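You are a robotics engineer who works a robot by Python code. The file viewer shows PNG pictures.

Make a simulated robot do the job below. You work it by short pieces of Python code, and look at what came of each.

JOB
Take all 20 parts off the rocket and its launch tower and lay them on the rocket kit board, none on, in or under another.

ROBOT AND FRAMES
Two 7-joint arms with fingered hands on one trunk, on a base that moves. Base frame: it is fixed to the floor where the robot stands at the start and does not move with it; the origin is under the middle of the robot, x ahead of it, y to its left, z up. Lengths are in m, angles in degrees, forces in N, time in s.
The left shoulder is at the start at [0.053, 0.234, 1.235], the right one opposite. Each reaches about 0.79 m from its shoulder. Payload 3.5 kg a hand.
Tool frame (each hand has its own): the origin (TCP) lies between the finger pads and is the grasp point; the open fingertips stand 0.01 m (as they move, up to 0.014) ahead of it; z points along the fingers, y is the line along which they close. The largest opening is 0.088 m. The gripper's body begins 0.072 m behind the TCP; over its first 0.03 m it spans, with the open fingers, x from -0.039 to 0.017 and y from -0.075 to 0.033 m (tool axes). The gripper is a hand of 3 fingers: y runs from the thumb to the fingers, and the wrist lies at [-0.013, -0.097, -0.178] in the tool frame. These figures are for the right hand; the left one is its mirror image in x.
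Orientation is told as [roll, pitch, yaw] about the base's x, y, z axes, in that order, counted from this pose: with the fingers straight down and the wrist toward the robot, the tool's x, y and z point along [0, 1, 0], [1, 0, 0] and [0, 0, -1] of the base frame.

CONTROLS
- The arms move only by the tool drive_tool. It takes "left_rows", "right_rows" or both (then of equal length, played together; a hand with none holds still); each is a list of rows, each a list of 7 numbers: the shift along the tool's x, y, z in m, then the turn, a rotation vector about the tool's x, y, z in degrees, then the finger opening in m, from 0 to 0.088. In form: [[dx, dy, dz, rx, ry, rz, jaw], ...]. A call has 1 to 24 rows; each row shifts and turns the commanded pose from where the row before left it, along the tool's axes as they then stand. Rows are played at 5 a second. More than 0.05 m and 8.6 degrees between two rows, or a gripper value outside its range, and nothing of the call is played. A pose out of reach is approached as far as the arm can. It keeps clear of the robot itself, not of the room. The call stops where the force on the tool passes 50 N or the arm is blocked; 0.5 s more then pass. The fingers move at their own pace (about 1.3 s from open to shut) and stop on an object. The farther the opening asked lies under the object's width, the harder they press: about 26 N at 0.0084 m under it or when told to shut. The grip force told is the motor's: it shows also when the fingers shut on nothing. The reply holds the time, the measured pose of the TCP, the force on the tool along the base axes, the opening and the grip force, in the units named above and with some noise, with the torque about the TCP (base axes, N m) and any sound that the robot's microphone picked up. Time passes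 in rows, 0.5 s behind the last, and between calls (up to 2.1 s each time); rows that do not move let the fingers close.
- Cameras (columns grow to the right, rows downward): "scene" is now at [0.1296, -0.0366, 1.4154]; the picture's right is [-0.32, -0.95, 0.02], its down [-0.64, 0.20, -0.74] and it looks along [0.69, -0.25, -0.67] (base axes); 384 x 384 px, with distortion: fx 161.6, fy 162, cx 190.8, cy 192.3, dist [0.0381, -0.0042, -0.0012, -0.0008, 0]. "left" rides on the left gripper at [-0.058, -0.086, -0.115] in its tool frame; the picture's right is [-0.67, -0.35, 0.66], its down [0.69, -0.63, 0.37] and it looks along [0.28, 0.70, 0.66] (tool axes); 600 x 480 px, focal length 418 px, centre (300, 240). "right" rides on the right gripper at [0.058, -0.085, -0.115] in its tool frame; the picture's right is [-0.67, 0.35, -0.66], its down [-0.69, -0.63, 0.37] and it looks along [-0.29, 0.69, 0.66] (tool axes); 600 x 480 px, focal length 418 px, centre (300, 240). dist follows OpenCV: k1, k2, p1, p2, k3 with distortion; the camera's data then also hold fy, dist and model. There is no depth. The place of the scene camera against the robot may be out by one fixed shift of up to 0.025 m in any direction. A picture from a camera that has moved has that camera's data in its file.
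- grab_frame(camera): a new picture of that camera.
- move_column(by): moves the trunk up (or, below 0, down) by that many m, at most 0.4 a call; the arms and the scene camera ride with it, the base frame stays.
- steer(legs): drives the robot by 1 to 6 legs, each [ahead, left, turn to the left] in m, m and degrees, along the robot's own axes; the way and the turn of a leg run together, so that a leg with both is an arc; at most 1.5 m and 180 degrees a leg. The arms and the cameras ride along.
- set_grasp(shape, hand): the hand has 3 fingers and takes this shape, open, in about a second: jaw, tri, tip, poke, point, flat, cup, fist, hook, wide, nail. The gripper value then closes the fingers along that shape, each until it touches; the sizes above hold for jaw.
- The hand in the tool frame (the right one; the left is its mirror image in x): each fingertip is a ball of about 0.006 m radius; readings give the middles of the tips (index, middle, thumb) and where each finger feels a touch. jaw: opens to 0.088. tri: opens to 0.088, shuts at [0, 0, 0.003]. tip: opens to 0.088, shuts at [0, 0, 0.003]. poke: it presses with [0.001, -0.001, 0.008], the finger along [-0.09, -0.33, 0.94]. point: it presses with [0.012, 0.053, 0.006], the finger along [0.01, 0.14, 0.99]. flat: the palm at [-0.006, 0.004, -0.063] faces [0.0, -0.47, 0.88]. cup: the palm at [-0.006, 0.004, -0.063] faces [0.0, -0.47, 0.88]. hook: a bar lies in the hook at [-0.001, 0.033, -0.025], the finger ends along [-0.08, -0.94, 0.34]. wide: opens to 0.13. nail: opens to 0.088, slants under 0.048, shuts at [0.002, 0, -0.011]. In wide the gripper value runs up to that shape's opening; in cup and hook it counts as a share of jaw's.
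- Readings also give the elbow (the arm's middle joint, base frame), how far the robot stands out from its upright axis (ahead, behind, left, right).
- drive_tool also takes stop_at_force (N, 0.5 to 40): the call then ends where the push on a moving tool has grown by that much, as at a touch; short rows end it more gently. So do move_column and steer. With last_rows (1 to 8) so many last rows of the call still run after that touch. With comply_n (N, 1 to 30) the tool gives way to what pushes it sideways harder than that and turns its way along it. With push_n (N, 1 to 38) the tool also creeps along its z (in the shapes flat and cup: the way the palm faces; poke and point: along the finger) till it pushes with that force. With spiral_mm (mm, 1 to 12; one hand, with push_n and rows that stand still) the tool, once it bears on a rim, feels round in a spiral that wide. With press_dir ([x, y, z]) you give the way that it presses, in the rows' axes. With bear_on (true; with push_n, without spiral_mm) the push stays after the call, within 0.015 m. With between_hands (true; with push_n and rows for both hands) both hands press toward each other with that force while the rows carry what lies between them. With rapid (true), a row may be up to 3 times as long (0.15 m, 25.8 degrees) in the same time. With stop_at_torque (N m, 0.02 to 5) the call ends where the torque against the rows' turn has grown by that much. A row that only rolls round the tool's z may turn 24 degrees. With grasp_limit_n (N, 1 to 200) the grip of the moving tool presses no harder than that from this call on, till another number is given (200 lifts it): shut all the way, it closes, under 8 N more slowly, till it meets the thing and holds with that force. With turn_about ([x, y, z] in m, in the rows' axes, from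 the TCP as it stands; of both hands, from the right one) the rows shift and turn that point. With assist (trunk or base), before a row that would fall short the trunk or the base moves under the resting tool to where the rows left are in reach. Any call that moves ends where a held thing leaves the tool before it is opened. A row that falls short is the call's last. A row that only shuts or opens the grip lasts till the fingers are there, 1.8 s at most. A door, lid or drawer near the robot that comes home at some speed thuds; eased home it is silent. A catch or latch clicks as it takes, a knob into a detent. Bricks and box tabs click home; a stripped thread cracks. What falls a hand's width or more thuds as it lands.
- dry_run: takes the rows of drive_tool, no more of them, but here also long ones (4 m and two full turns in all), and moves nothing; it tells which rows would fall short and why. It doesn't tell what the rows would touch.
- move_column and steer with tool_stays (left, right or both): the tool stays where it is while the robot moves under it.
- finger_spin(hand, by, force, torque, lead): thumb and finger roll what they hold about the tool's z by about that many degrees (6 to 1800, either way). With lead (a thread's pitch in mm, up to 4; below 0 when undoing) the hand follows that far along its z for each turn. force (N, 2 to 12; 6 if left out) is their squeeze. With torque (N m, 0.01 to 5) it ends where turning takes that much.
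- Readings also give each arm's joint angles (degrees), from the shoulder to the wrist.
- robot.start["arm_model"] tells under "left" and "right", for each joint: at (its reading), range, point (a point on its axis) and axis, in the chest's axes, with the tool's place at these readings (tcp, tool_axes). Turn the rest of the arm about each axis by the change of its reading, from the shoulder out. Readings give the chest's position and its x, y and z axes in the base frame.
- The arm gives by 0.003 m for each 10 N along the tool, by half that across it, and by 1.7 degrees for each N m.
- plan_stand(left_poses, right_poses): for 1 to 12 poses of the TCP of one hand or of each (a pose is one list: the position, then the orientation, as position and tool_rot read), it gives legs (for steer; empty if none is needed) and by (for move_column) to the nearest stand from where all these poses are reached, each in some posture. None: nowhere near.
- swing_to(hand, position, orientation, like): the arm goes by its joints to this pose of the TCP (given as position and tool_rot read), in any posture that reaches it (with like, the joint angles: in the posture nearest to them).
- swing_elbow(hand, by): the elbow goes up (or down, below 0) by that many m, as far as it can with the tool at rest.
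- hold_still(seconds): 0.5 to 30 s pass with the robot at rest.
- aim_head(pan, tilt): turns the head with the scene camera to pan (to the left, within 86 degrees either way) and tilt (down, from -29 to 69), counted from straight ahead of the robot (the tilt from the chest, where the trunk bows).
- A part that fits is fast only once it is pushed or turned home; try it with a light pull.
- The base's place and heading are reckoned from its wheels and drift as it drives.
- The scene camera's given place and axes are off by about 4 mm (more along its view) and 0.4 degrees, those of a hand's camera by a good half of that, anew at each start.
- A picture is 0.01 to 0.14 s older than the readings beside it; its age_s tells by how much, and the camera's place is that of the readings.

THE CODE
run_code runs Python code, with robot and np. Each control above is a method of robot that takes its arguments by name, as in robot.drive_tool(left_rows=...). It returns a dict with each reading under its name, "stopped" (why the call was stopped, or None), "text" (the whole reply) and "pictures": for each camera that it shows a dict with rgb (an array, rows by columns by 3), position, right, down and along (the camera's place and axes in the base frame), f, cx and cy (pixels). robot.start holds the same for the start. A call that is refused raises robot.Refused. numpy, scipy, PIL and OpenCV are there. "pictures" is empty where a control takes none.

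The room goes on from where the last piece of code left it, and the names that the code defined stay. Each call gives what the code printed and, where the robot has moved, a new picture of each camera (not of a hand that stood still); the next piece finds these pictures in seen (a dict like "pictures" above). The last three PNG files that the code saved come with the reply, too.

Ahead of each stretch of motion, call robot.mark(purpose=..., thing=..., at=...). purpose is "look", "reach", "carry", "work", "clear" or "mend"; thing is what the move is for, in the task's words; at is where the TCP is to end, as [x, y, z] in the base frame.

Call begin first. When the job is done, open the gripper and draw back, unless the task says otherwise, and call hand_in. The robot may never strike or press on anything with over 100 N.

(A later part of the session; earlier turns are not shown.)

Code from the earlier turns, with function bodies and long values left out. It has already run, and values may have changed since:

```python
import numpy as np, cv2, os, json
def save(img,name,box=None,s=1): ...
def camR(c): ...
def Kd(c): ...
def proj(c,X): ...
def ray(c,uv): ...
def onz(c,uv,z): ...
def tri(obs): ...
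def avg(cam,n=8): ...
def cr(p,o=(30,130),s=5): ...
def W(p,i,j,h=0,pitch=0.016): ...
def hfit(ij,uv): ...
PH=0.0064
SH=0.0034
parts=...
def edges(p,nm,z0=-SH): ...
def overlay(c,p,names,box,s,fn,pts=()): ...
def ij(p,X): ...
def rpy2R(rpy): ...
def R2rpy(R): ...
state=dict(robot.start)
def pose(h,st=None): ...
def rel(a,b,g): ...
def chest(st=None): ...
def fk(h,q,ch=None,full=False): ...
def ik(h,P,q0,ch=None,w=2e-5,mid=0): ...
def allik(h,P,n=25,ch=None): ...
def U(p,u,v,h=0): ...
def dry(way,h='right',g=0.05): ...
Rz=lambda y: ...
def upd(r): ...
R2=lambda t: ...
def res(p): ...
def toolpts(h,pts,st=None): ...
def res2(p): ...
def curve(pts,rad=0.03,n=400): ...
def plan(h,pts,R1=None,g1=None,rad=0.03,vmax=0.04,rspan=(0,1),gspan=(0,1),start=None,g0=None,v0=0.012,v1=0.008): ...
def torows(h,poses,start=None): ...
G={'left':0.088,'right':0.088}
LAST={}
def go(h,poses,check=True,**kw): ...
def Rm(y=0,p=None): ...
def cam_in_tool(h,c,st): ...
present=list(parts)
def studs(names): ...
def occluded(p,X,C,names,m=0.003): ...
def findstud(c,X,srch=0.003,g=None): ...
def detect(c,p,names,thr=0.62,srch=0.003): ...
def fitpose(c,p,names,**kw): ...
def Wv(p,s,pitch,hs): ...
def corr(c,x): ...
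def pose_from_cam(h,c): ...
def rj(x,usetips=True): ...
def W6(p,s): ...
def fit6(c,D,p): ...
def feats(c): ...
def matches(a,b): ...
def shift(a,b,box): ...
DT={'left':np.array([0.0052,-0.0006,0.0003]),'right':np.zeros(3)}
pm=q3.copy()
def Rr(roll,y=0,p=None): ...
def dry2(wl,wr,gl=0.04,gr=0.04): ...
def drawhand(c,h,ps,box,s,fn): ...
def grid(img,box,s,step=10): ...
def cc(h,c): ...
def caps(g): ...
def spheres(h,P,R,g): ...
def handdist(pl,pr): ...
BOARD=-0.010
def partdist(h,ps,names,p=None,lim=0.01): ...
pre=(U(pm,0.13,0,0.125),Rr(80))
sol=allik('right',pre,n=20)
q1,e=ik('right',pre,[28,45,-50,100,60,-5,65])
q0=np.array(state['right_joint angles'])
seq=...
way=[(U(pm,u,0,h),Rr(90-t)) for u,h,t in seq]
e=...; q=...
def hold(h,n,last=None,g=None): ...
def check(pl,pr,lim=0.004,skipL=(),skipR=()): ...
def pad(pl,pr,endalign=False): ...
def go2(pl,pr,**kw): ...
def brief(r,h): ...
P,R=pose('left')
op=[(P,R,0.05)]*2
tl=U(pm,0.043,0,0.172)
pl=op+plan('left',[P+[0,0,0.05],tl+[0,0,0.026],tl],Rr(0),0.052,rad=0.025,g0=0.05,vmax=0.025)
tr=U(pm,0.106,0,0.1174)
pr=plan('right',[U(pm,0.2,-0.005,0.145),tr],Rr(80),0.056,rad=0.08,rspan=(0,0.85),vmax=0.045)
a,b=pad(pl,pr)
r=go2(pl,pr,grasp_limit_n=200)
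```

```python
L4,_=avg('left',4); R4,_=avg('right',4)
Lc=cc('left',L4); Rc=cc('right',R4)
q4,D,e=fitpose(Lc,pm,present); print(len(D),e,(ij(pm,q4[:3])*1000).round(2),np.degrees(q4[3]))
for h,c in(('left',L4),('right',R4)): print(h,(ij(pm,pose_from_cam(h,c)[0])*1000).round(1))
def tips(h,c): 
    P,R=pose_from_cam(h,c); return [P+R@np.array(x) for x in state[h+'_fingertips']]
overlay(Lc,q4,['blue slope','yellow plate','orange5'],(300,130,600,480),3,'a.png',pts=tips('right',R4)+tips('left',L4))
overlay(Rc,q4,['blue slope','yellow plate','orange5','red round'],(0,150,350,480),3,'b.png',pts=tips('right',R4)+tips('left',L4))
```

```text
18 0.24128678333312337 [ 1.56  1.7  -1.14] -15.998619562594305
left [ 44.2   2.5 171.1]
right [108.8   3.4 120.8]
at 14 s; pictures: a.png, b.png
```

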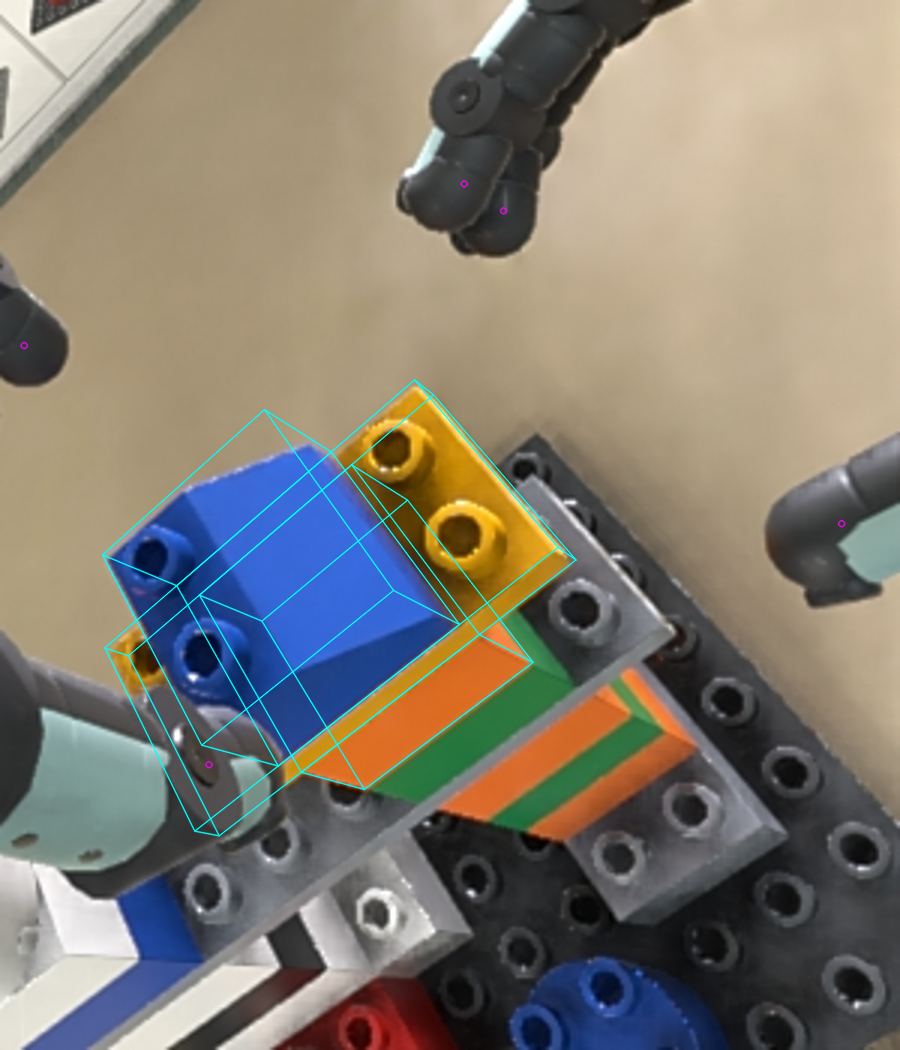

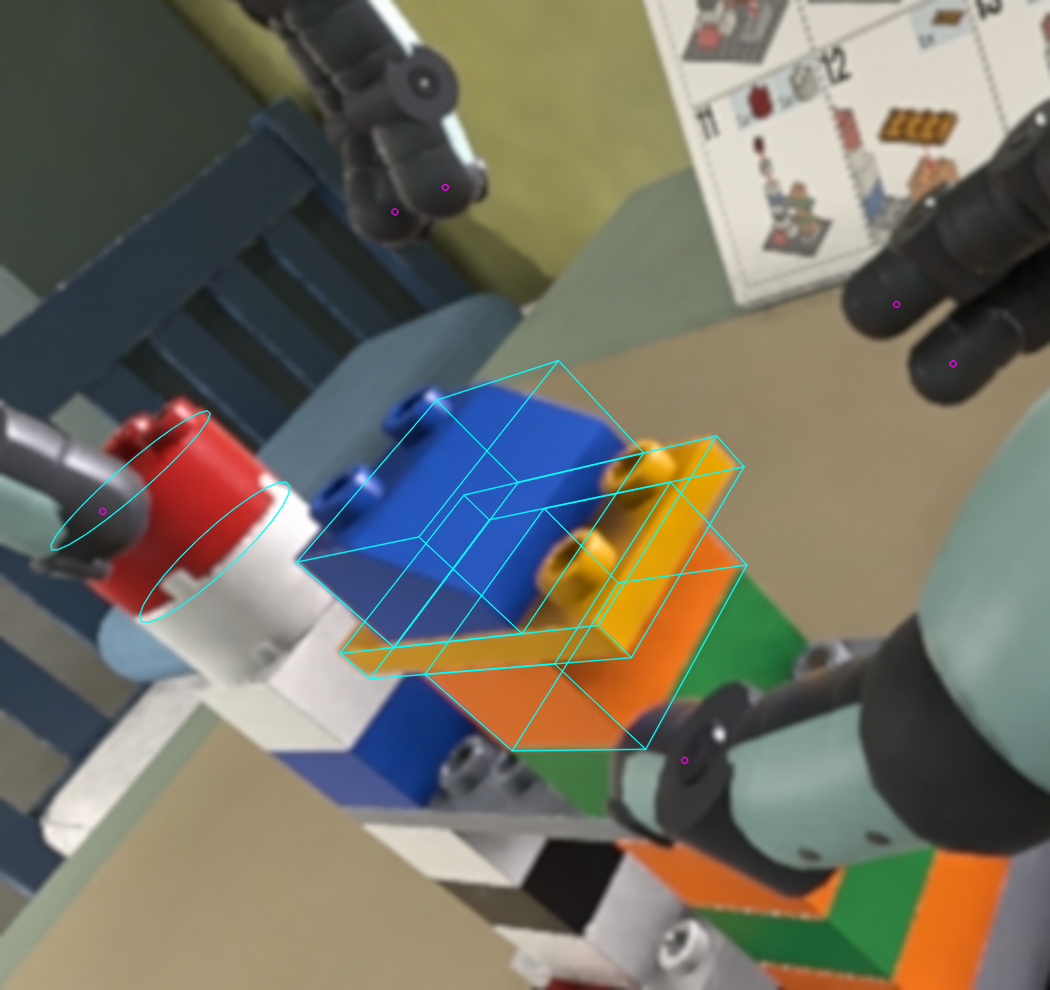

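```python
print(state['chest position'],state['chest axes'])
r=upd(robot.hold_still(seconds=0.5)); brief(r,'left'); brief(r,'right'); print(state['chest position'],state['chest axes'])
for h in('left','right'):
    c=robot.grab_frame(camera=h)['pictures'][h]; print(h,(ij(pm,pose_from_cam(h,c)[0])*1000).round(1),R2rpy(pose_from_cam(h,c)[1]),state[h+'_tool_rot'])
    if h=='left':
        q,D,e=fitpose(cc('left',c),pm,present); print(len(D),e,(ij(pm,q[:3])*1000).round(2),np.degrees(q[3]))
```

```text
[0.123, -0.3044, 1.2168] [[0.9639, -0.2561, -0.0731], [0.2568, 0.9665, 0.0008], [0.0704, -0.0195, 0.9973]]
L t=14.4 uvh=[ 44.9   0.2 170.6] rpy=[-0.1 -0.1  0.3] F=[-0.09, 0.01, -0.05] M=[0.02, 0.03, 0.0] gap=0.0515 grip=0.1 
R t=14.4 uvh=[106.8   2.1 119.6] rpy=[80.   0.   0.1] F=[-0.19, -0.25, -0.11] M=[-0.03, 0.02, 0.03] gap=0.0554 grip=0.1 
[0.1231, -0.3044, 1.2168] [[0.9639, -0.2561, -0.0731], [0.2568, 0.9665, 0.0008], [0.0705, -0.0195, 0.9973]]
left [ 44.2   2.6 171.1] [ -0.0977  -0.0039 -15.2272] [-0.1, -0.1, -15.5]
17 0.2975031949560929 [ 1.56  1.61 -1.09] -15.946482803649735
right [108.9   3.5 120.9] [ 79.9404   0.1169 -15.6795] [80.0, 0.0, -15.7]
at 14 s; pictures: scene
```

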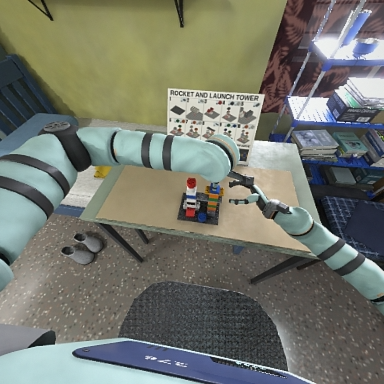

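```python
CAM={}
def sync():
    for h in('left','right'): CAM[h]=robot.grab_frame(camera=h)['pictures'][h]
def upd(r):
    for h in('left','right'):
        for k in('_touch','_mean force'): state.pop(h+k,None)
    for k,v in r.items():
        if k!='pictures': state[k]=v
    sync(); return r
def pose(h,st=None):
    if st is None or st is state or st.get('time')==state['time']: return pose_from_cam(h,CAM[h])
    return np.array(st[h+'_position'],float),rpy2R(st[h+'_tool_rot'])
sync(); pm=q4.copy()
tl=U(pm,0.046,0,0.1376); tr=U(pm,0.056,0,0.1086)
pl=plan('left',[tl+[0,0,0.015],tl],Rr(0),0.044,rad=0.015,vmax=0.012)
pr=plan('right',[tr],Rr(80),0.044,vmax=0.015)
a,b=pad(pl,pr); print(len(pl),len(pr),check(a,b,lim=0.003))
r=go2(pl,pr)
r=upd(robot.drive_tool(left_rows=[[0]*6+[0.015]],right_rows=[[0]*6+[0.015]])); G['left']=G['right']=0.015; brief(r,'left'); brief(r,'right')
print(r['left_fingertips'],r['right_fingertips'])
```

```text
4 5 []
L t=15.8 uvh=[ 45.7  -2.1 138.2] rpy=[ 0.1  0.2 -0.3] F=[0.1, 0.5, -0.1] M=[0.05, -0.01, 0.02] gap=0.0435 grip=0.1 
R t=15.8 uvh=[ 55.2  -2.6 107.4] rpy=[80.1  0.1 -0.2] F=[0.1, -0.1, 0.5] M=[0.0, -0.04, 0.01] gap=0.0437 grip=0.1 
L t=17.1 uvh=[ 45.9  -2.  137.7] rpy=[ 0.1  0.2 -0.3] F=[-0.21, -0.04, 0.32] M=[0.03, 0.02, -0.07] gap=0.023 grip=25.7 touch=[[-3.2, 16.1, 3.4], [9.1, 15.8, 3.2], [0.4, -16.0, 3.2]] 
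R t=17.1 uvh=[ 54.9  -2.2 107.4] rpy=[80.1 -0.  -0.1] F=[0.6, -0.15, 0.45] M=[0.01, -0.07, 0.06] gap=0.0215 grip=24.8 touch=[[3.9, 15.2, 2.5], [-9.9, 14.9, 4.2], [0.1, -16.9, 3.4]] 
[[-0.004, 0.0187, 0.0031], [0.0087, 0.0184, 0.0038], [-0.001, -0.0183, 0.003]] [[0.0035, 0.0178, 0.0031], [-0.0103, 0.0176, 0.0046], [0.0003, -0.0202, 0.0029]]
at 17 s; pictures: scene, right, left
```

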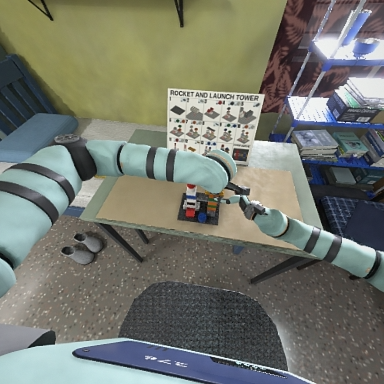

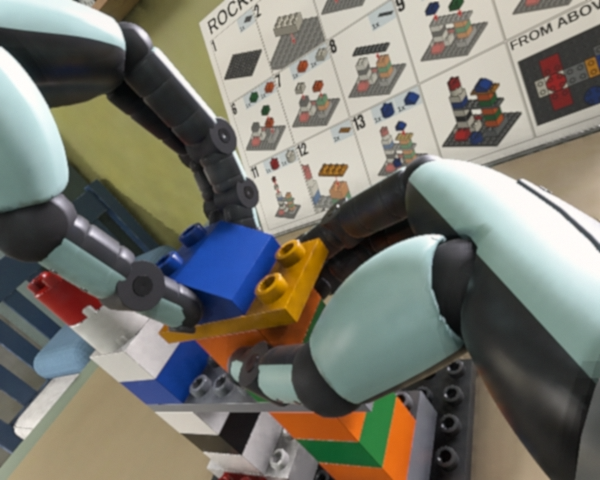

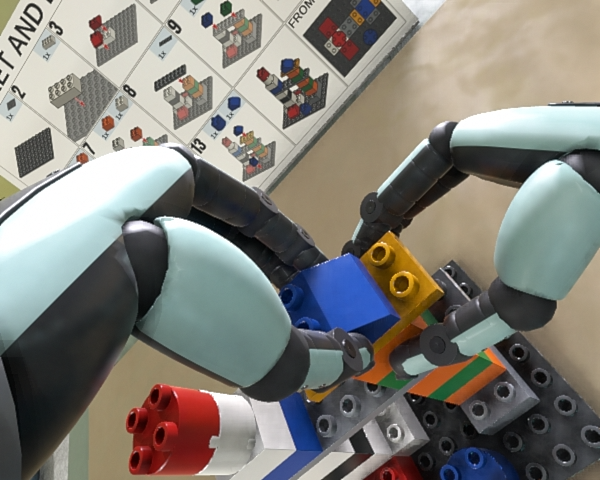

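```python
def both():
    for h in('left','right'):
        print(h,'cam',(ij(pm,pose_from_cam(h,CAM[h])[0])*1000).round(1),'read',(ij(pm,state[h+'_position'])*1000).round(1))
both(); sync(); both()
q,D,e=fitpose(cc('left',CAM['left']),pm,present); print(len(D),e,(ij(pm,q[:3])*1000).round(2),np.degrees(q[3]))
robot.mark(purpose='work',thing='blue slope: pull it off the tower',at=list(U(pm,0.046,0,0.15)))
B0=dict(CAM)
def step(dz,n=2,**kw):
    r=upd(robot.drive_tool(left_rows=[[0,0,-dz/n,0,0,0,0.015]]*n,**kw)); brief(r,'left'); brief(r,'right'); return r
r=step(0.003)
```

```text
left cam [ 45.9  -2.  137.7] read [ 46.5  -3.  137.5]
right cam [ 54.9  -2.2 107.4] read [ 54.6  -2.5 106.3]
left cam [ 45.9  -2.  137.7] read [ 46.5  -3.  137.5]
right cam [ 54.9  -2.2 107.4] read [ 54.6  -2.5 106.3]
18 0.18138051276665124 [ 0.02 -2.11  0.34] -15.90289433887064
L t=18.0 uvh=[ 45.3  -2.3 140. ] rpy=[ 0.1  0.3 -0.2] F=[-0.6, -0.2, -3.3] M=[0.01, -0.03, -0.04] gap=0.0227 grip=23.1 touch=[[-5.3, 16.7, 3.2], [9.6, 16.4, 3.2], [0.3, -15.4, 3.1]] 
R t=18.0 uvh=[ 55.2  -2.3 107.4] rpy=[80.1  0.1 -0.2] F=[0.1, -0.2, 2.7] M=[-0.01, 0.0, -0.01] gap=0.0209 grip=18.3 touch=[[6.5, 14.8, 3.7], [-8.2, 14.6, 4.3], [1.2, -16.5, 3.1]]
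at 18 s; pictures: scene
```

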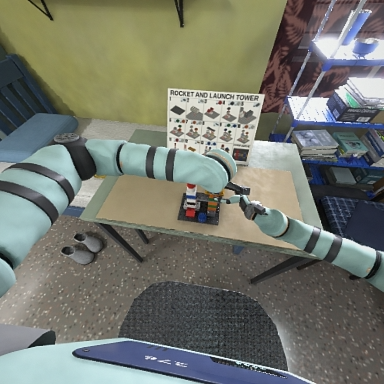

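```python
r=step(0.004); print(r['left_fingertips'],r['right_fingertips'])
save(CAM['right']['rgb'],'a.png',(130,180,430,480),3.4)
```

```text
L t=18.9 uvh=[ 45.7  -2.2 142.2] rpy=[ 0.   0.3 -0.3] F=[-0.1, 1.2, -7.7] M=[0.01, 0.03, -0.01] gap=0.0227 grip=23.6 touch=[[-4.2, 16.4, 2.9], [8.4, 15.6, 3.3], [-0.6, -15.9, 3.4]] heard: pop 
R t=18.9 uvh=[ 56.4  -1.8 108.4] rpy=[80.1 -0.  -0.2] F=[-0.4, -1.0, 6.7] M=[0.0, -0.03, 0.03] gap=0.0212 grip=19.3 touch=[[4.7, 15.2, 4.2], [-8.0, 13.5, 2.7], [1.4, -17.2, 3.0]] heard: pop 
[[-0.0042, 0.0195, 0.0035], [0.0087, 0.0184, 0.0038], [-0.001, -0.0183, 0.003]] [[0.0057, 0.0178, 0.0041], [-0.009, 0.0184, 0.0036], [0.001, -0.0201, 0.0028]]
at 19 s; pictures: scene, a.png
```

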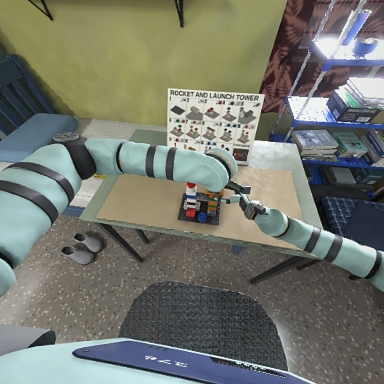

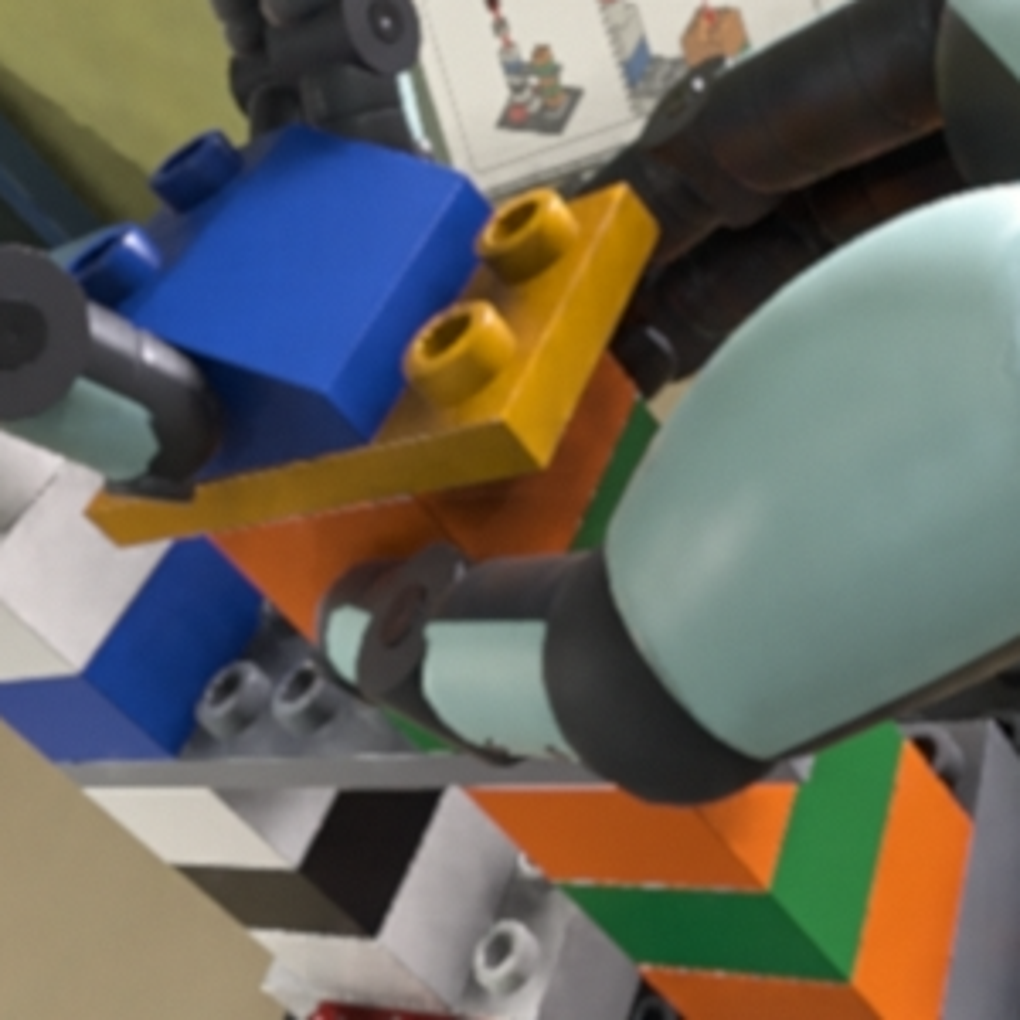

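```python
r=step(0.004); print(r['left_fingertips'],r['right_fingertips'])
save(CAM['right']['rgb'],'a.png',(130,180,430,480),3.4)
save(CAM['left']['rgb'],'b.png',(250,180,600,480),3)
```

```text
L t=19.6 uvh=[ 45.3  -2.2 149.5] rpy=[ 0.   0.1 -0.3] F=[-0.5, 0.0, -0.8] M=[0.0, 0.02, 0.03] gap=0.0225 grip=23.6 touch=[[-4.3, 16.4, 3.2], [9.5, 15.9, 3.4], [0.5, -15.3, 2.6]] 
R t=19.6 uvh=[ 55.4  -2.8 107.7] rpy=[80.1  0.1 -0.1] F=[0.2, 0.8, 0.7] M=[0.01, 0.0, 0.01] gap=0.0216 grip=20.6 touch=[[4.4, 14.3, 2.4], [-8.9, 15.5, 2.5], [0.3, -18.0, 2.9]] 
[[-0.0042, 0.0195, 0.0035], [0.0087, 0.0184, 0.0038], [-0.001, -0.0183, 0.003]] [[0.0048, 0.0179, 0.0027], [-0.009, 0.0184, 0.0036], [0.0, -0.0211, 0.0033]]
at 20 s; pictures: scene, left, a.png, b.png
```

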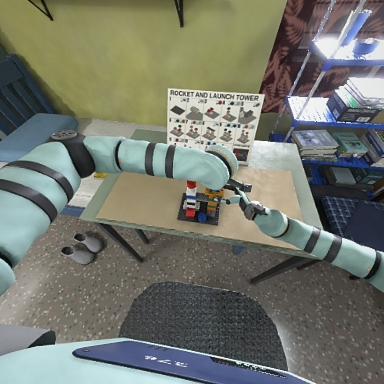

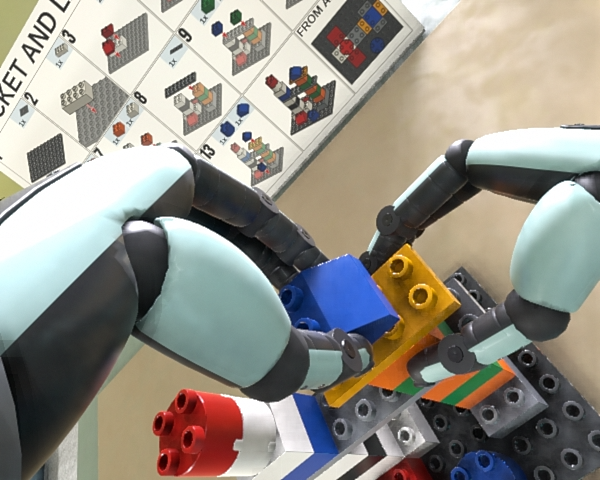

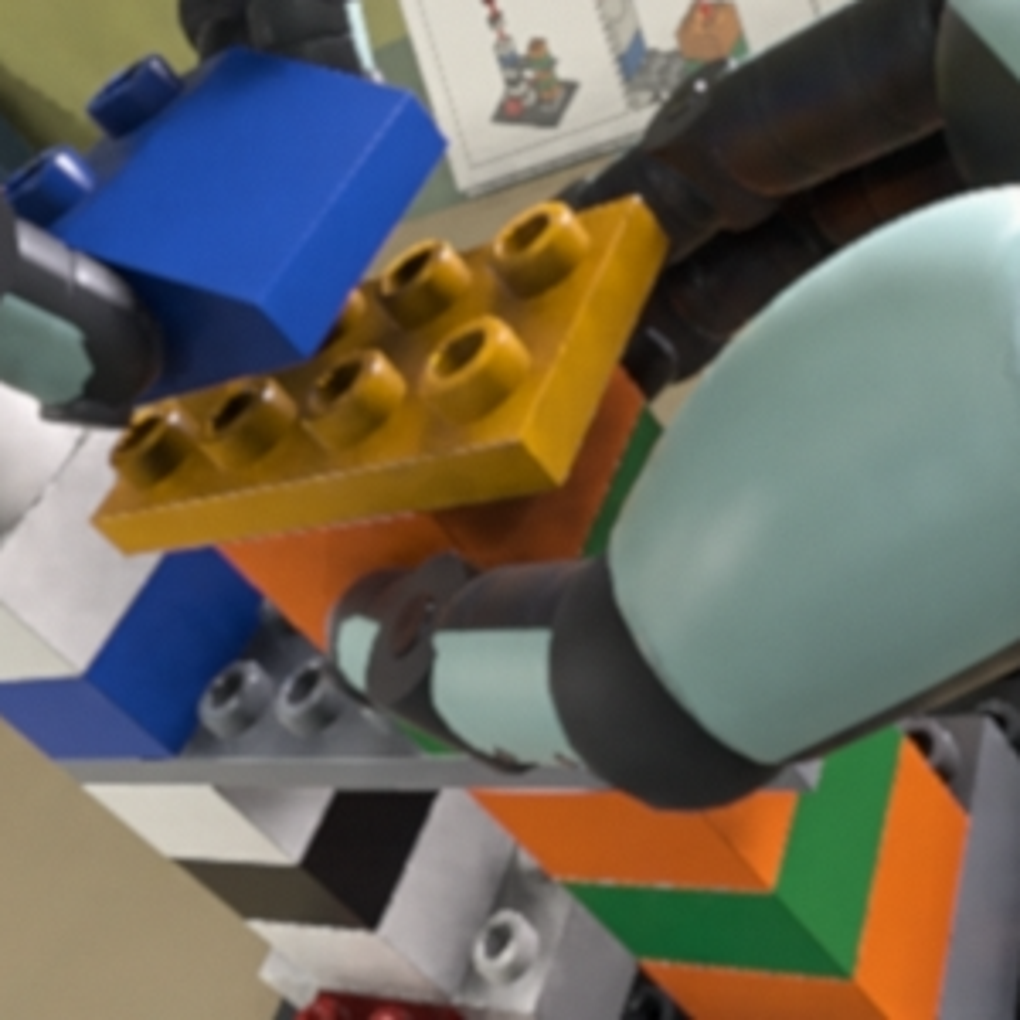

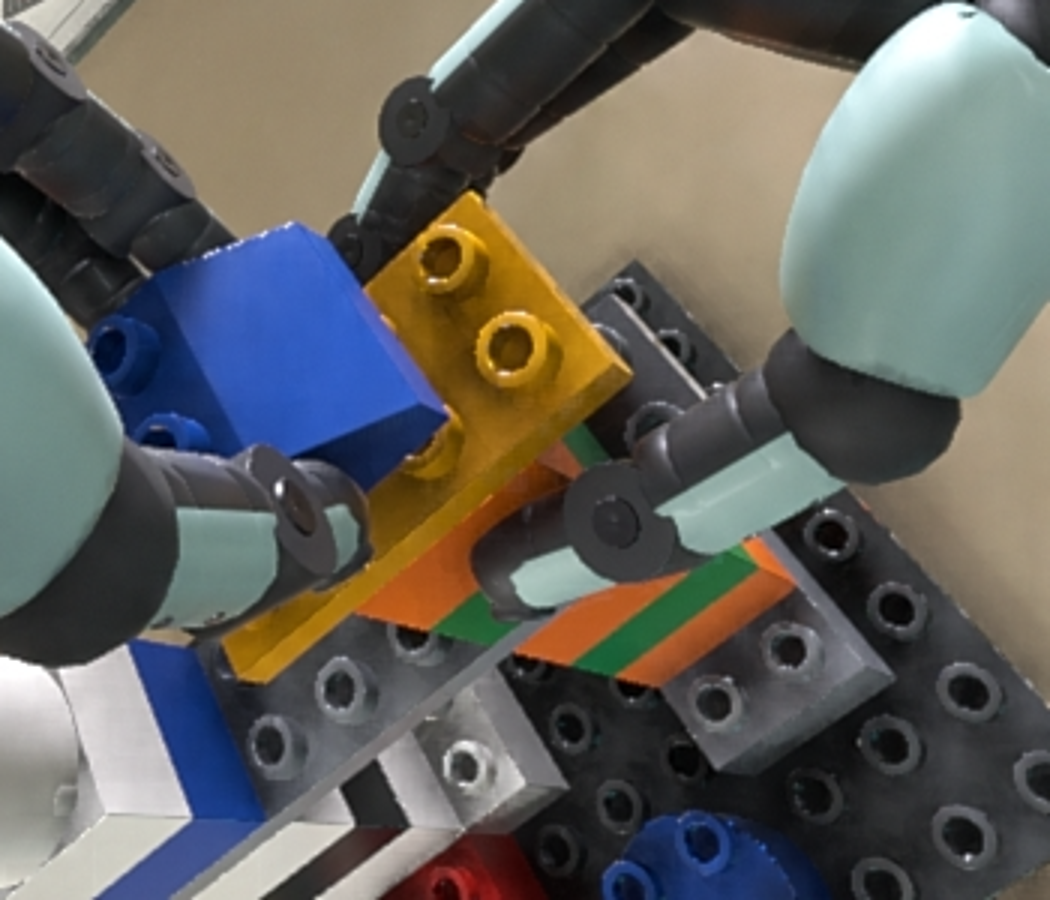

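```python
present.remove('blue slope')
pb=pm.copy()   # fixed frame for the lay-out on the board
slots={'blue slope':(-0.285,0.084),'yellow plate':(-0.285,0.152),'orange5':(-0.235,0.084),'green4':(-0.185,0.084),'red round':(-0.285,0.016),'white round':(-0.235,0.016),'white5':(-0.185,0.016),'blue':(-0.285,-0.052),'grey plate':(-0.16,0.152),'orange3':(-0.235,-0.052),'green2':(-0.185,-0.052),'orange1':(-0.135,0.084),'white3':(-0.135,0.016),'black':(-0.135,-0.052)}
P,R=pose('left'); t=U(pb,*slots['blue slope'],0.014)
robot.mark(purpose='carry',thing='blue slope',at=list(t-[0,0,0.011]))
pl=plan('left',[U(pm,0.046,0,0.205),U(pm,-0.10,0.02,0.205),t+[0,0,0.08],t],Rr(0,p=pb),rad=[0.04,0.08,0.06],vmax=0.045)
print(len(pl),check(*pad(pl,[]),skipR=present))
r=go('left',pl)
r=upd(robot.drive_tool(left_rows=[[0,0,0.003,0,0,0,0.015]]*7,stop_at_force=2.0)); brief(r,'left'); both()
```

```text
15 []
L t=23.5 uvh=[-283.7   85.9   14.9] rpy=[ 0.  -0.   0.1] F=[0.1, 0.2, 0.2] M=[-0.01, -0.01, -0.01] gap=0.0229 grip=25.6 touch=[[-6.1, 15.3, 3.2], [8.7, 15.8, 3.2], [-0.6, -14.9, 2.2]] 
L t=25.1 uvh=[-283.    86.2    3.3] rpy=[0.  0.  0.1] F=[-0.2, -0.5, 0.6] M=[0.0, -0.02, 0.0] gap=0.0232 grip=25.8 touch=[[-6.5, 16.6, 2.7], [8.8, 16.0, 3.0], [-0.8, -16.4, 1.7]] stopped in row 5 (left hand): the force on the tool changed by as much as was asked; the commanded pose now lies on the row's line, as far along as the tool got STOPPED stopped in row 5 (left hand): the force on the tool changed by as much as was asked; the commanded pose now lies on the row's line, as far along as the tool got
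left cam [-283.    86.2    3.3] read [-284.7   84.5    2.8]
right cam [ 55.   -1.4 105.7] read [ 52.6  -2.1 107.4]
at 25 s; pictures: scene, left
```

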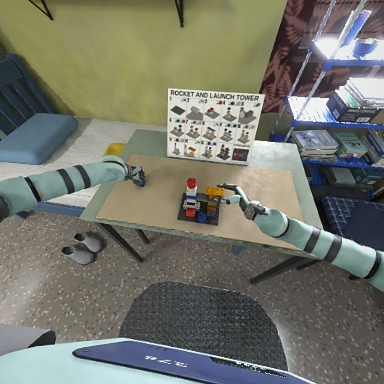

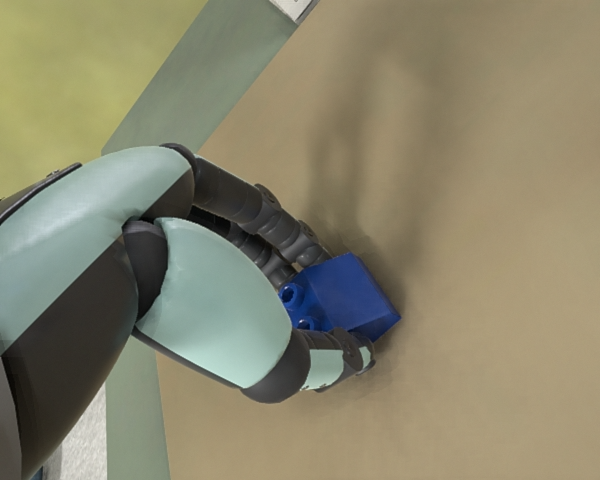

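```python
def release_and_reach(nm_done,nm_next,pre,Rn,gpre,over,gopen=0.046,pr=None,vmax=0.045,rad=(0.05,0.07,0.04),rspan=(0.15,0.85),skipR=None):
    P,R=pose('left')
    robot.mark(purpose='clear',thing=nm_done,at=list(P))
    r=upd(robot.drive_tool(left_rows=[[0]*6+[gopen]])); G['left']=gopen
    robot.mark(purpose='reach',thing=nm_next,at=list(pre-[0,0,0.03]))
    pl=plan('left',[P+[0,0,0.07]]+list(over)+[pre],Rn,gpre,rad=list(rad)[:len(over)+1],vmax=vmax,gspan=(0.3,0.8),rspan=rspan)
    a,b=pad(pl,pr or []); bad=check(a,b,skipR=present if skipR is None else skipR); bad=[(k,d) for k,d in bad if set(d)-{'L:board'}]
    print(len(pl),bad); assert not bad
    return go2(pl,pr) if pr else go('left',pl)
def refit(show=(),box=(250,130,600,480),s=2.6,**kw):
    global pm
    c,_=avg('left',3); c=cc('left',c)
    q,D,e=fitpose(c,pm,present,**kw); print('fit',len(D),round(e,2),(ij(pm,q[:3])*1000).round(2),round(np.degrees(q[3]),2),'drift',(ij(pb,q[:3])*1000).round(1))
    if len(D)>=7 and e<0.6: pm=q
    else: print('FIT NOT TAKEN')
    if show: overlay(c,pm,show,box,s,'a.png')
    return c
r=release_and_reach('blue slope','yellow plate',U(pm,0.028,0,0.156),Rr(0),0.05,[U(pm,-0.11,0.02,0.19),U(pm,0.028,0,0.195)])
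c=refit(['yellow plate','orange5']); both()
```

```text
14 []
L t=30.4 uvh=[ 25.3  -1.5 155.8] rpy=[ 0.  -0.   0.2] F=[-0.3, 0.4, 0.1] M=[-0.01, -0.02, 0.0] gap=0.05 grip=0.0 
fit 8 0.13 [ 0.   -3.89  0.67] -16.1 drift [ 0.  -3.9  0.7]
left cam [ 25.3   2.4 155.2] read [ 24.6   2.9 154.1]
right cam [ 56.    0.8 106.7] read [ 53.8   1.1 106. ]
at 30 s; pictures: scene, left, a.png
```

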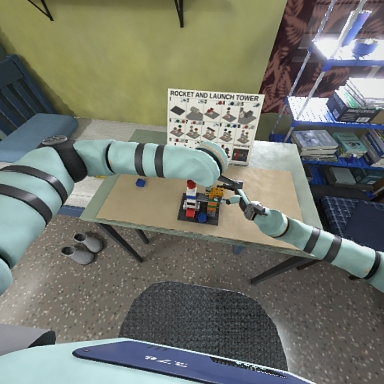

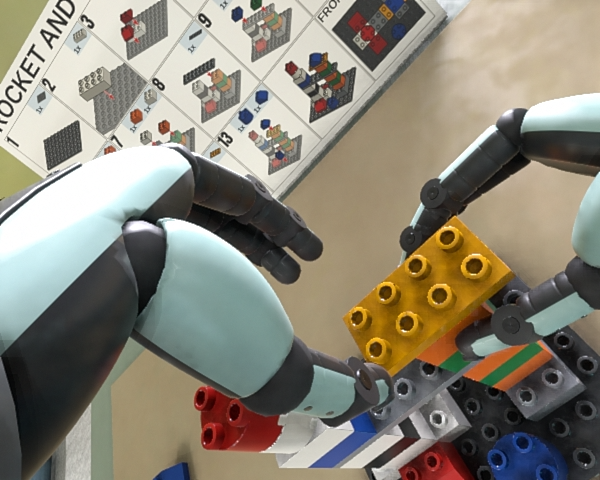

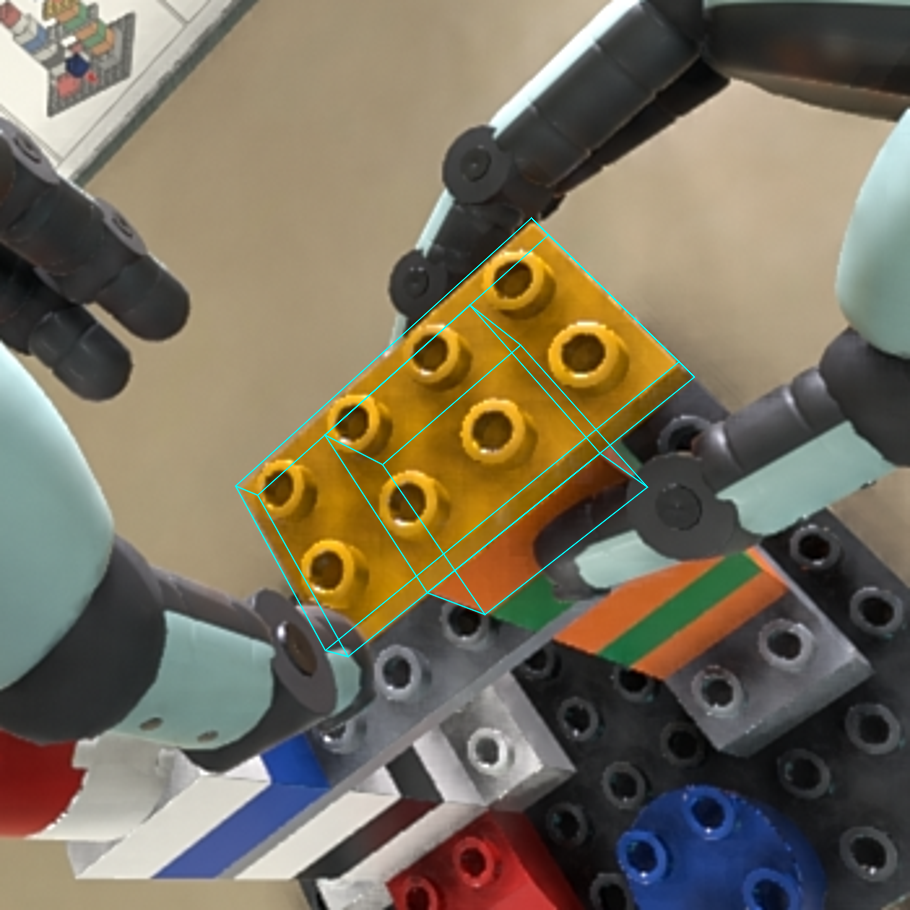

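```python
def refit(show=(),box=(250,130,600,480),s=2.6):
    global pm
    c,_=avg('left',3); c=cc('left',c)
    q,D,e=fitpose(c,pm,present,srch=0.0055); q,D,e=fitpose(c,q,present)
    print('fit',len(D),round(e,2),(ij(pm,q[:3])*1000).round(2),round(np.degrees(q[3]),2),'drift',(ij(pb,q[:3])*1000).round(1))
    assert len(D)>=7 and e<0.6
    pm=q
    if show: overlay(c,pm,show,box,s,'a.png')
    return c
c=refit()
def grasp(tl,Rl,gopen=0.044,gclose=0.015,pr=None,closeR=False,lim=0.002,skipR=None,**kw):
    P,_=pose('left'); ax=Rl[:,2]; d=np.linalg.norm(P-tl)
    pl=plan('left',[tl-ax*min(0.018,d*.55),tl],Rl,gopen,rad=0.015,vmax=0.012,rspan=(0,0.6))
    a,b=pad(pl,pr or []); bad=check(a,b,lim=lim,skipR=present if skipR is None else skipR); print(bad); assert not bad
    go2(pl,pr) if pr else go('left',pl)
    rows={'left_rows':[[0]*6+[gclose]]}
    if closeR: rows['right_rows']=[[0]*6+[0.015]]; G['right']=0.015
    r=upd(robot.drive_tool(**rows,**kw)); G['left']=gclose; brief(r,'left'); brief(r,'right'); return r
def pull(nm,d=0.015,n=5):
    P,R=pose('left'); robot.mark(purpose='work',thing=nm+': pull it off',at=list(P+[0,0,d]))
    v=R.T@np.array([0,0,d/n])
    r=upd(robot.drive_tool(left_rows=[list(v)+[0,0,0,G['left']]]*n)); brief(r,'left'); brief(r,'right')
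    save(CAM['right']['rgb'],'b.png',(100,150,430,480),2.8); return r
r=grasp(U(pm,0.028,0,0.1247),Rr(0))
save(CAM['right']['rgb'],'a.png',(100,150,430,480),2.8)
```

```text
fit 21 0.32 [ 0.2  -0.22  0.27] -16.04 drift [ 0.2 -4.1  0.9]
[]
L t=31.5 uvh=[ 26.4  -0.3 123.6] rpy=[ 0.1  0.1 -0.3] F=[0.7, -0.2, 1.2] M=[0.0, 0.03, 0.0] gap=0.0429 grip=0.0 
L t=32.6 uvh=[ 26.3  -0.3 123.1] rpy=[ 0.1  0.1 -0.3] F=[0.67, -0.32, 0.25] M=[0.0, -0.03, 0.02] gap=0.0243 grip=25.5 touch=[[-4.4, 16.3, 2.4], [9.1, 15.9, 3.2], [0.1, -14.9, 1.5]] 
R t=32.6 uvh=[ 55.9   1.1 106.4] rpy=[80.   0.  -0.1] F=[-0.63, 0.45, 0.43] M=[-0.02, -0.03, 0.04] gap=0.0216 grip=19.7 touch=[[3.8, 14.0, 2.6], [-9.8, 14.3, 2.8], [-0.4, -16.9, 2.9]]
at 33 s; pictures: scene, left, a.png
```

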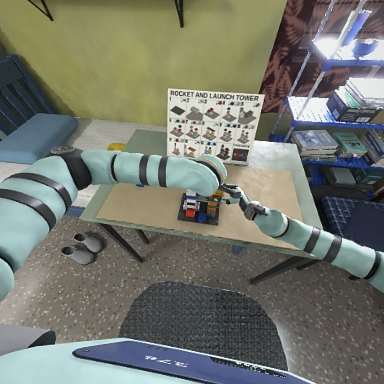

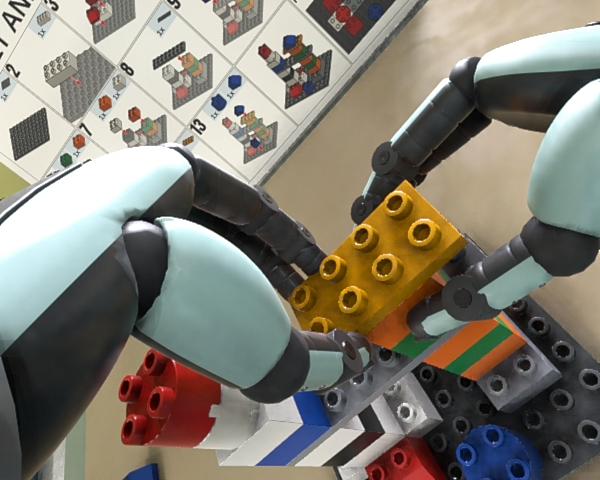

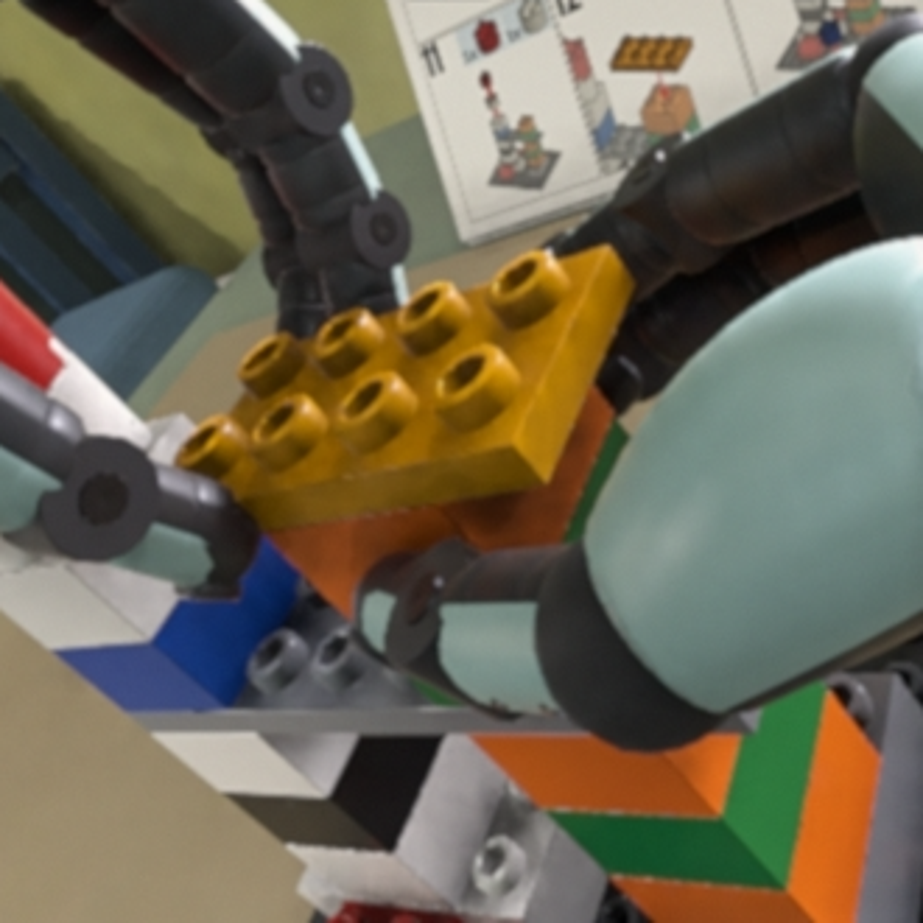

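```python
r=pull('yellow plate',0.016,6)
```

```text
L t=34.1 uvh=[ 30.   -0.3 140.5] rpy=[ 0.1  0.1 -0.3] F=[0.4, 0.4, 0.1] M=[0.03, -0.01, 0.02] gap=0.0231 grip=24.5 touch=[[-5.1, 15.9, 2.4], [8.6, 15.8, 4.0], [-0.2, -15.3, 2.0]] heard: pop 
R t=34.1 uvh=[ 56.    1.  106.3] rpy=[80.   0.  -0.1] F=[0.1, -0.6, 0.2] M=[-0.03, -0.01, 0.01] gap=0.0214 grip=19.6 touch=[[4.5, 14.3, 3.1], [-9.3, 13.8, 2.7], [-0.7, -17.5, 3.1]] heard: pop
at 34 s; pictures: scene, left, b.png
```

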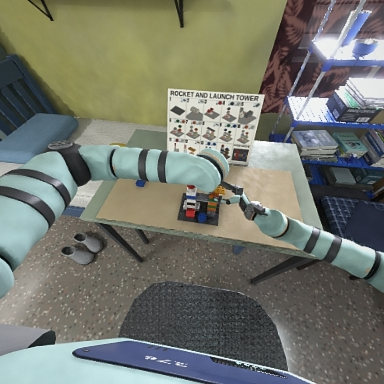

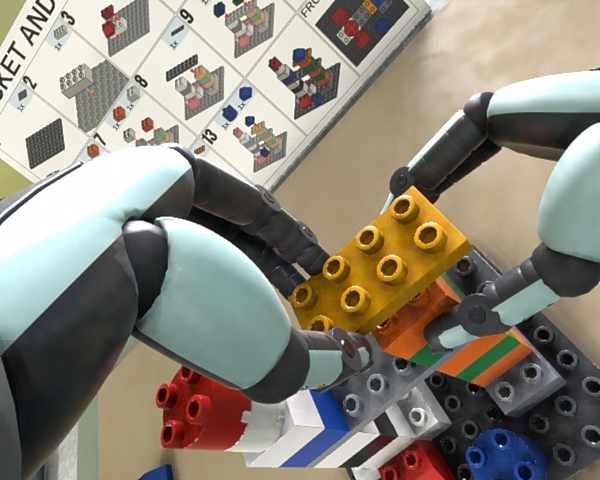

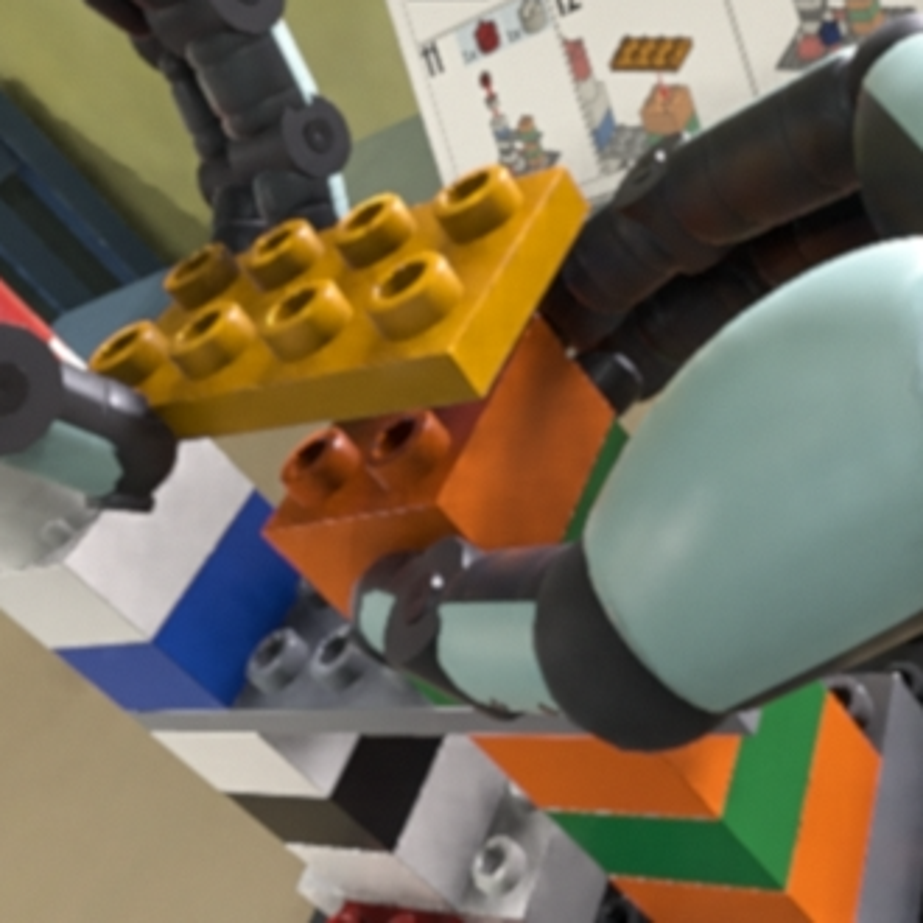

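```python
def brief(r,h):
    P,R=pose(h); e=R2rpy(R); e[2]-=np.degrees(pm[3]); d=(ij(pm,r[h+'_position'])-ij(pm,P))*1000
    s=f"{h[0].upper()} t={r['time']} uvh={(ij(pm,P)*1000).round(1)} rd{d.round(1)} rpy={e.round(1)} F={r.get(h+'_mean force',r[h+'_force'])} gap={r[h+'_finger_gap']} grip={r[h+'_grasp_force']}"
    if r.get(h+'_touch') is not None: s+=f" touch={(np.array(r[h+'_touch'],float)*1000).round(0).tolist() if all(x is not None for x in r[h+'_touch']) else r[h+'_touch']}"
    extra=[l[:70] for l in r['text'].split('\n') if not any(l.startswith(k) for k in('time','left','right','trunk','robot x','stands','chest','head'))]
    print(s,*extra)
def holder_path(pts,R1,gopen=0.048,vmax=0.012,rad=0.02,rspan=(0,1)):
    P,R=pose('right'); return [(P,R,gopen)]*3+plan('right',pts,R1,gopen,g0=gopen,vmax=vmax,rad=rad,rspan=rspan)
def carry(nm,over,hc,du=0,dv=0,R1=None,pr=None,rad=(0.04,0.08,0.06),skipR=(),rspan=(0.15,0.85)):
    if nm in present: present.remove(nm)
    P,R=pose('left'); u,v=slots[nm]; t=U(pb,u+du,v+dv,hc+0.008); R1=Rr(0,p=pb) if R1 is None else R1
    robot.mark(purpose='carry',thing=nm,at=list(t-[0,0,0.008]))
    pl=plan('left',list(over)+[t+[0,0,0.07],t],R1,rad=list(rad)[:len(over)]+[0.055],vmax=0.045,rspan=rspan)
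    a,b=pad(pl,pr or []); bad=check(a,b,lim=0.003,skipR=present if not pr else skipR); print(len(pl),bad); assert not bad
    go2(pl,pr) if pr else go('left',pl)
    v=pose('left')[1].T@np.array([0,0,-0.003])
    r=upd(robot.drive_tool(left_rows=[list(v)+[0,0,0,G['left']]]*5,stop_at_force=2.0)); brief(r,'left'); assert r['stopped']; return r
pr=holder_path([U(pm,0.056,0,0.0904)],Rr(80))
r=carry('yellow plate',[U(pm,0.028,0,0.2),U(pm,-0.10,0.03,0.2)],-0.001,du=-0.02,pr=pr,skipR=['orange5','green4'])
r=release_and_reach('yellow plate','orange brick',U(pm,0.045,0,0.146),Rr(0),0.05,[U(pm,-0.11,0.03,0.19),U(pm,0.045,0,0.195)])
c=refit(['green4','orange5'])
```

```text
15 []
L t=37.6 uvh=[-307.3  154.5    7. ] rd[ 1.2 -0.3 -1. ] rpy=[-0.   0.1  0.1] F=[0.0, 0.1, -0.3] gap=0.023 grip=23.6 touch=[[-5.0, 16.0, 3.0], [10.0, 16.0, 3.0], [-1.0, -16.0, 1.0]]
R t=37.6 uvh=[54.6  1.5 90.1] rd[-2.8 -1.7 -1. ] rpy=[80.   0.1 -0.2] F=[0.3, -0.7, 0.3] gap=0.0484 grip=0.1
L t=38.8 uvh=[-306.9  156.5   -0.4] rd[-1.9 -0.6 -1. ] rpy=[-0.   0.2  0. ] F=[0.7, -0.5, 0.7] gap=0.0231 grip=24.3 touch=[[-5.0, 16.0, 3.0], [9.0, 16.0, 3.0], [-0.0, -16.0, 2.0]] stopped in row 4 (left hand): the force on the tool changed by as much
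15 []
L t=45.0 uvh=[ 43.4  -0.9 147. ] rd[ 1.6 -0.6 -1.2] rpy=[-0.  -0.2  0.1] F=[-0.9, -1.0, -0.4] gap=0.0486 grip=0.1
fit 18 0.22 [-1.32  0.39  0.27] -16.3 drift [-1.1 -3.7  1.2]
at 45 s; pictures: scene, right, left, a.png
```

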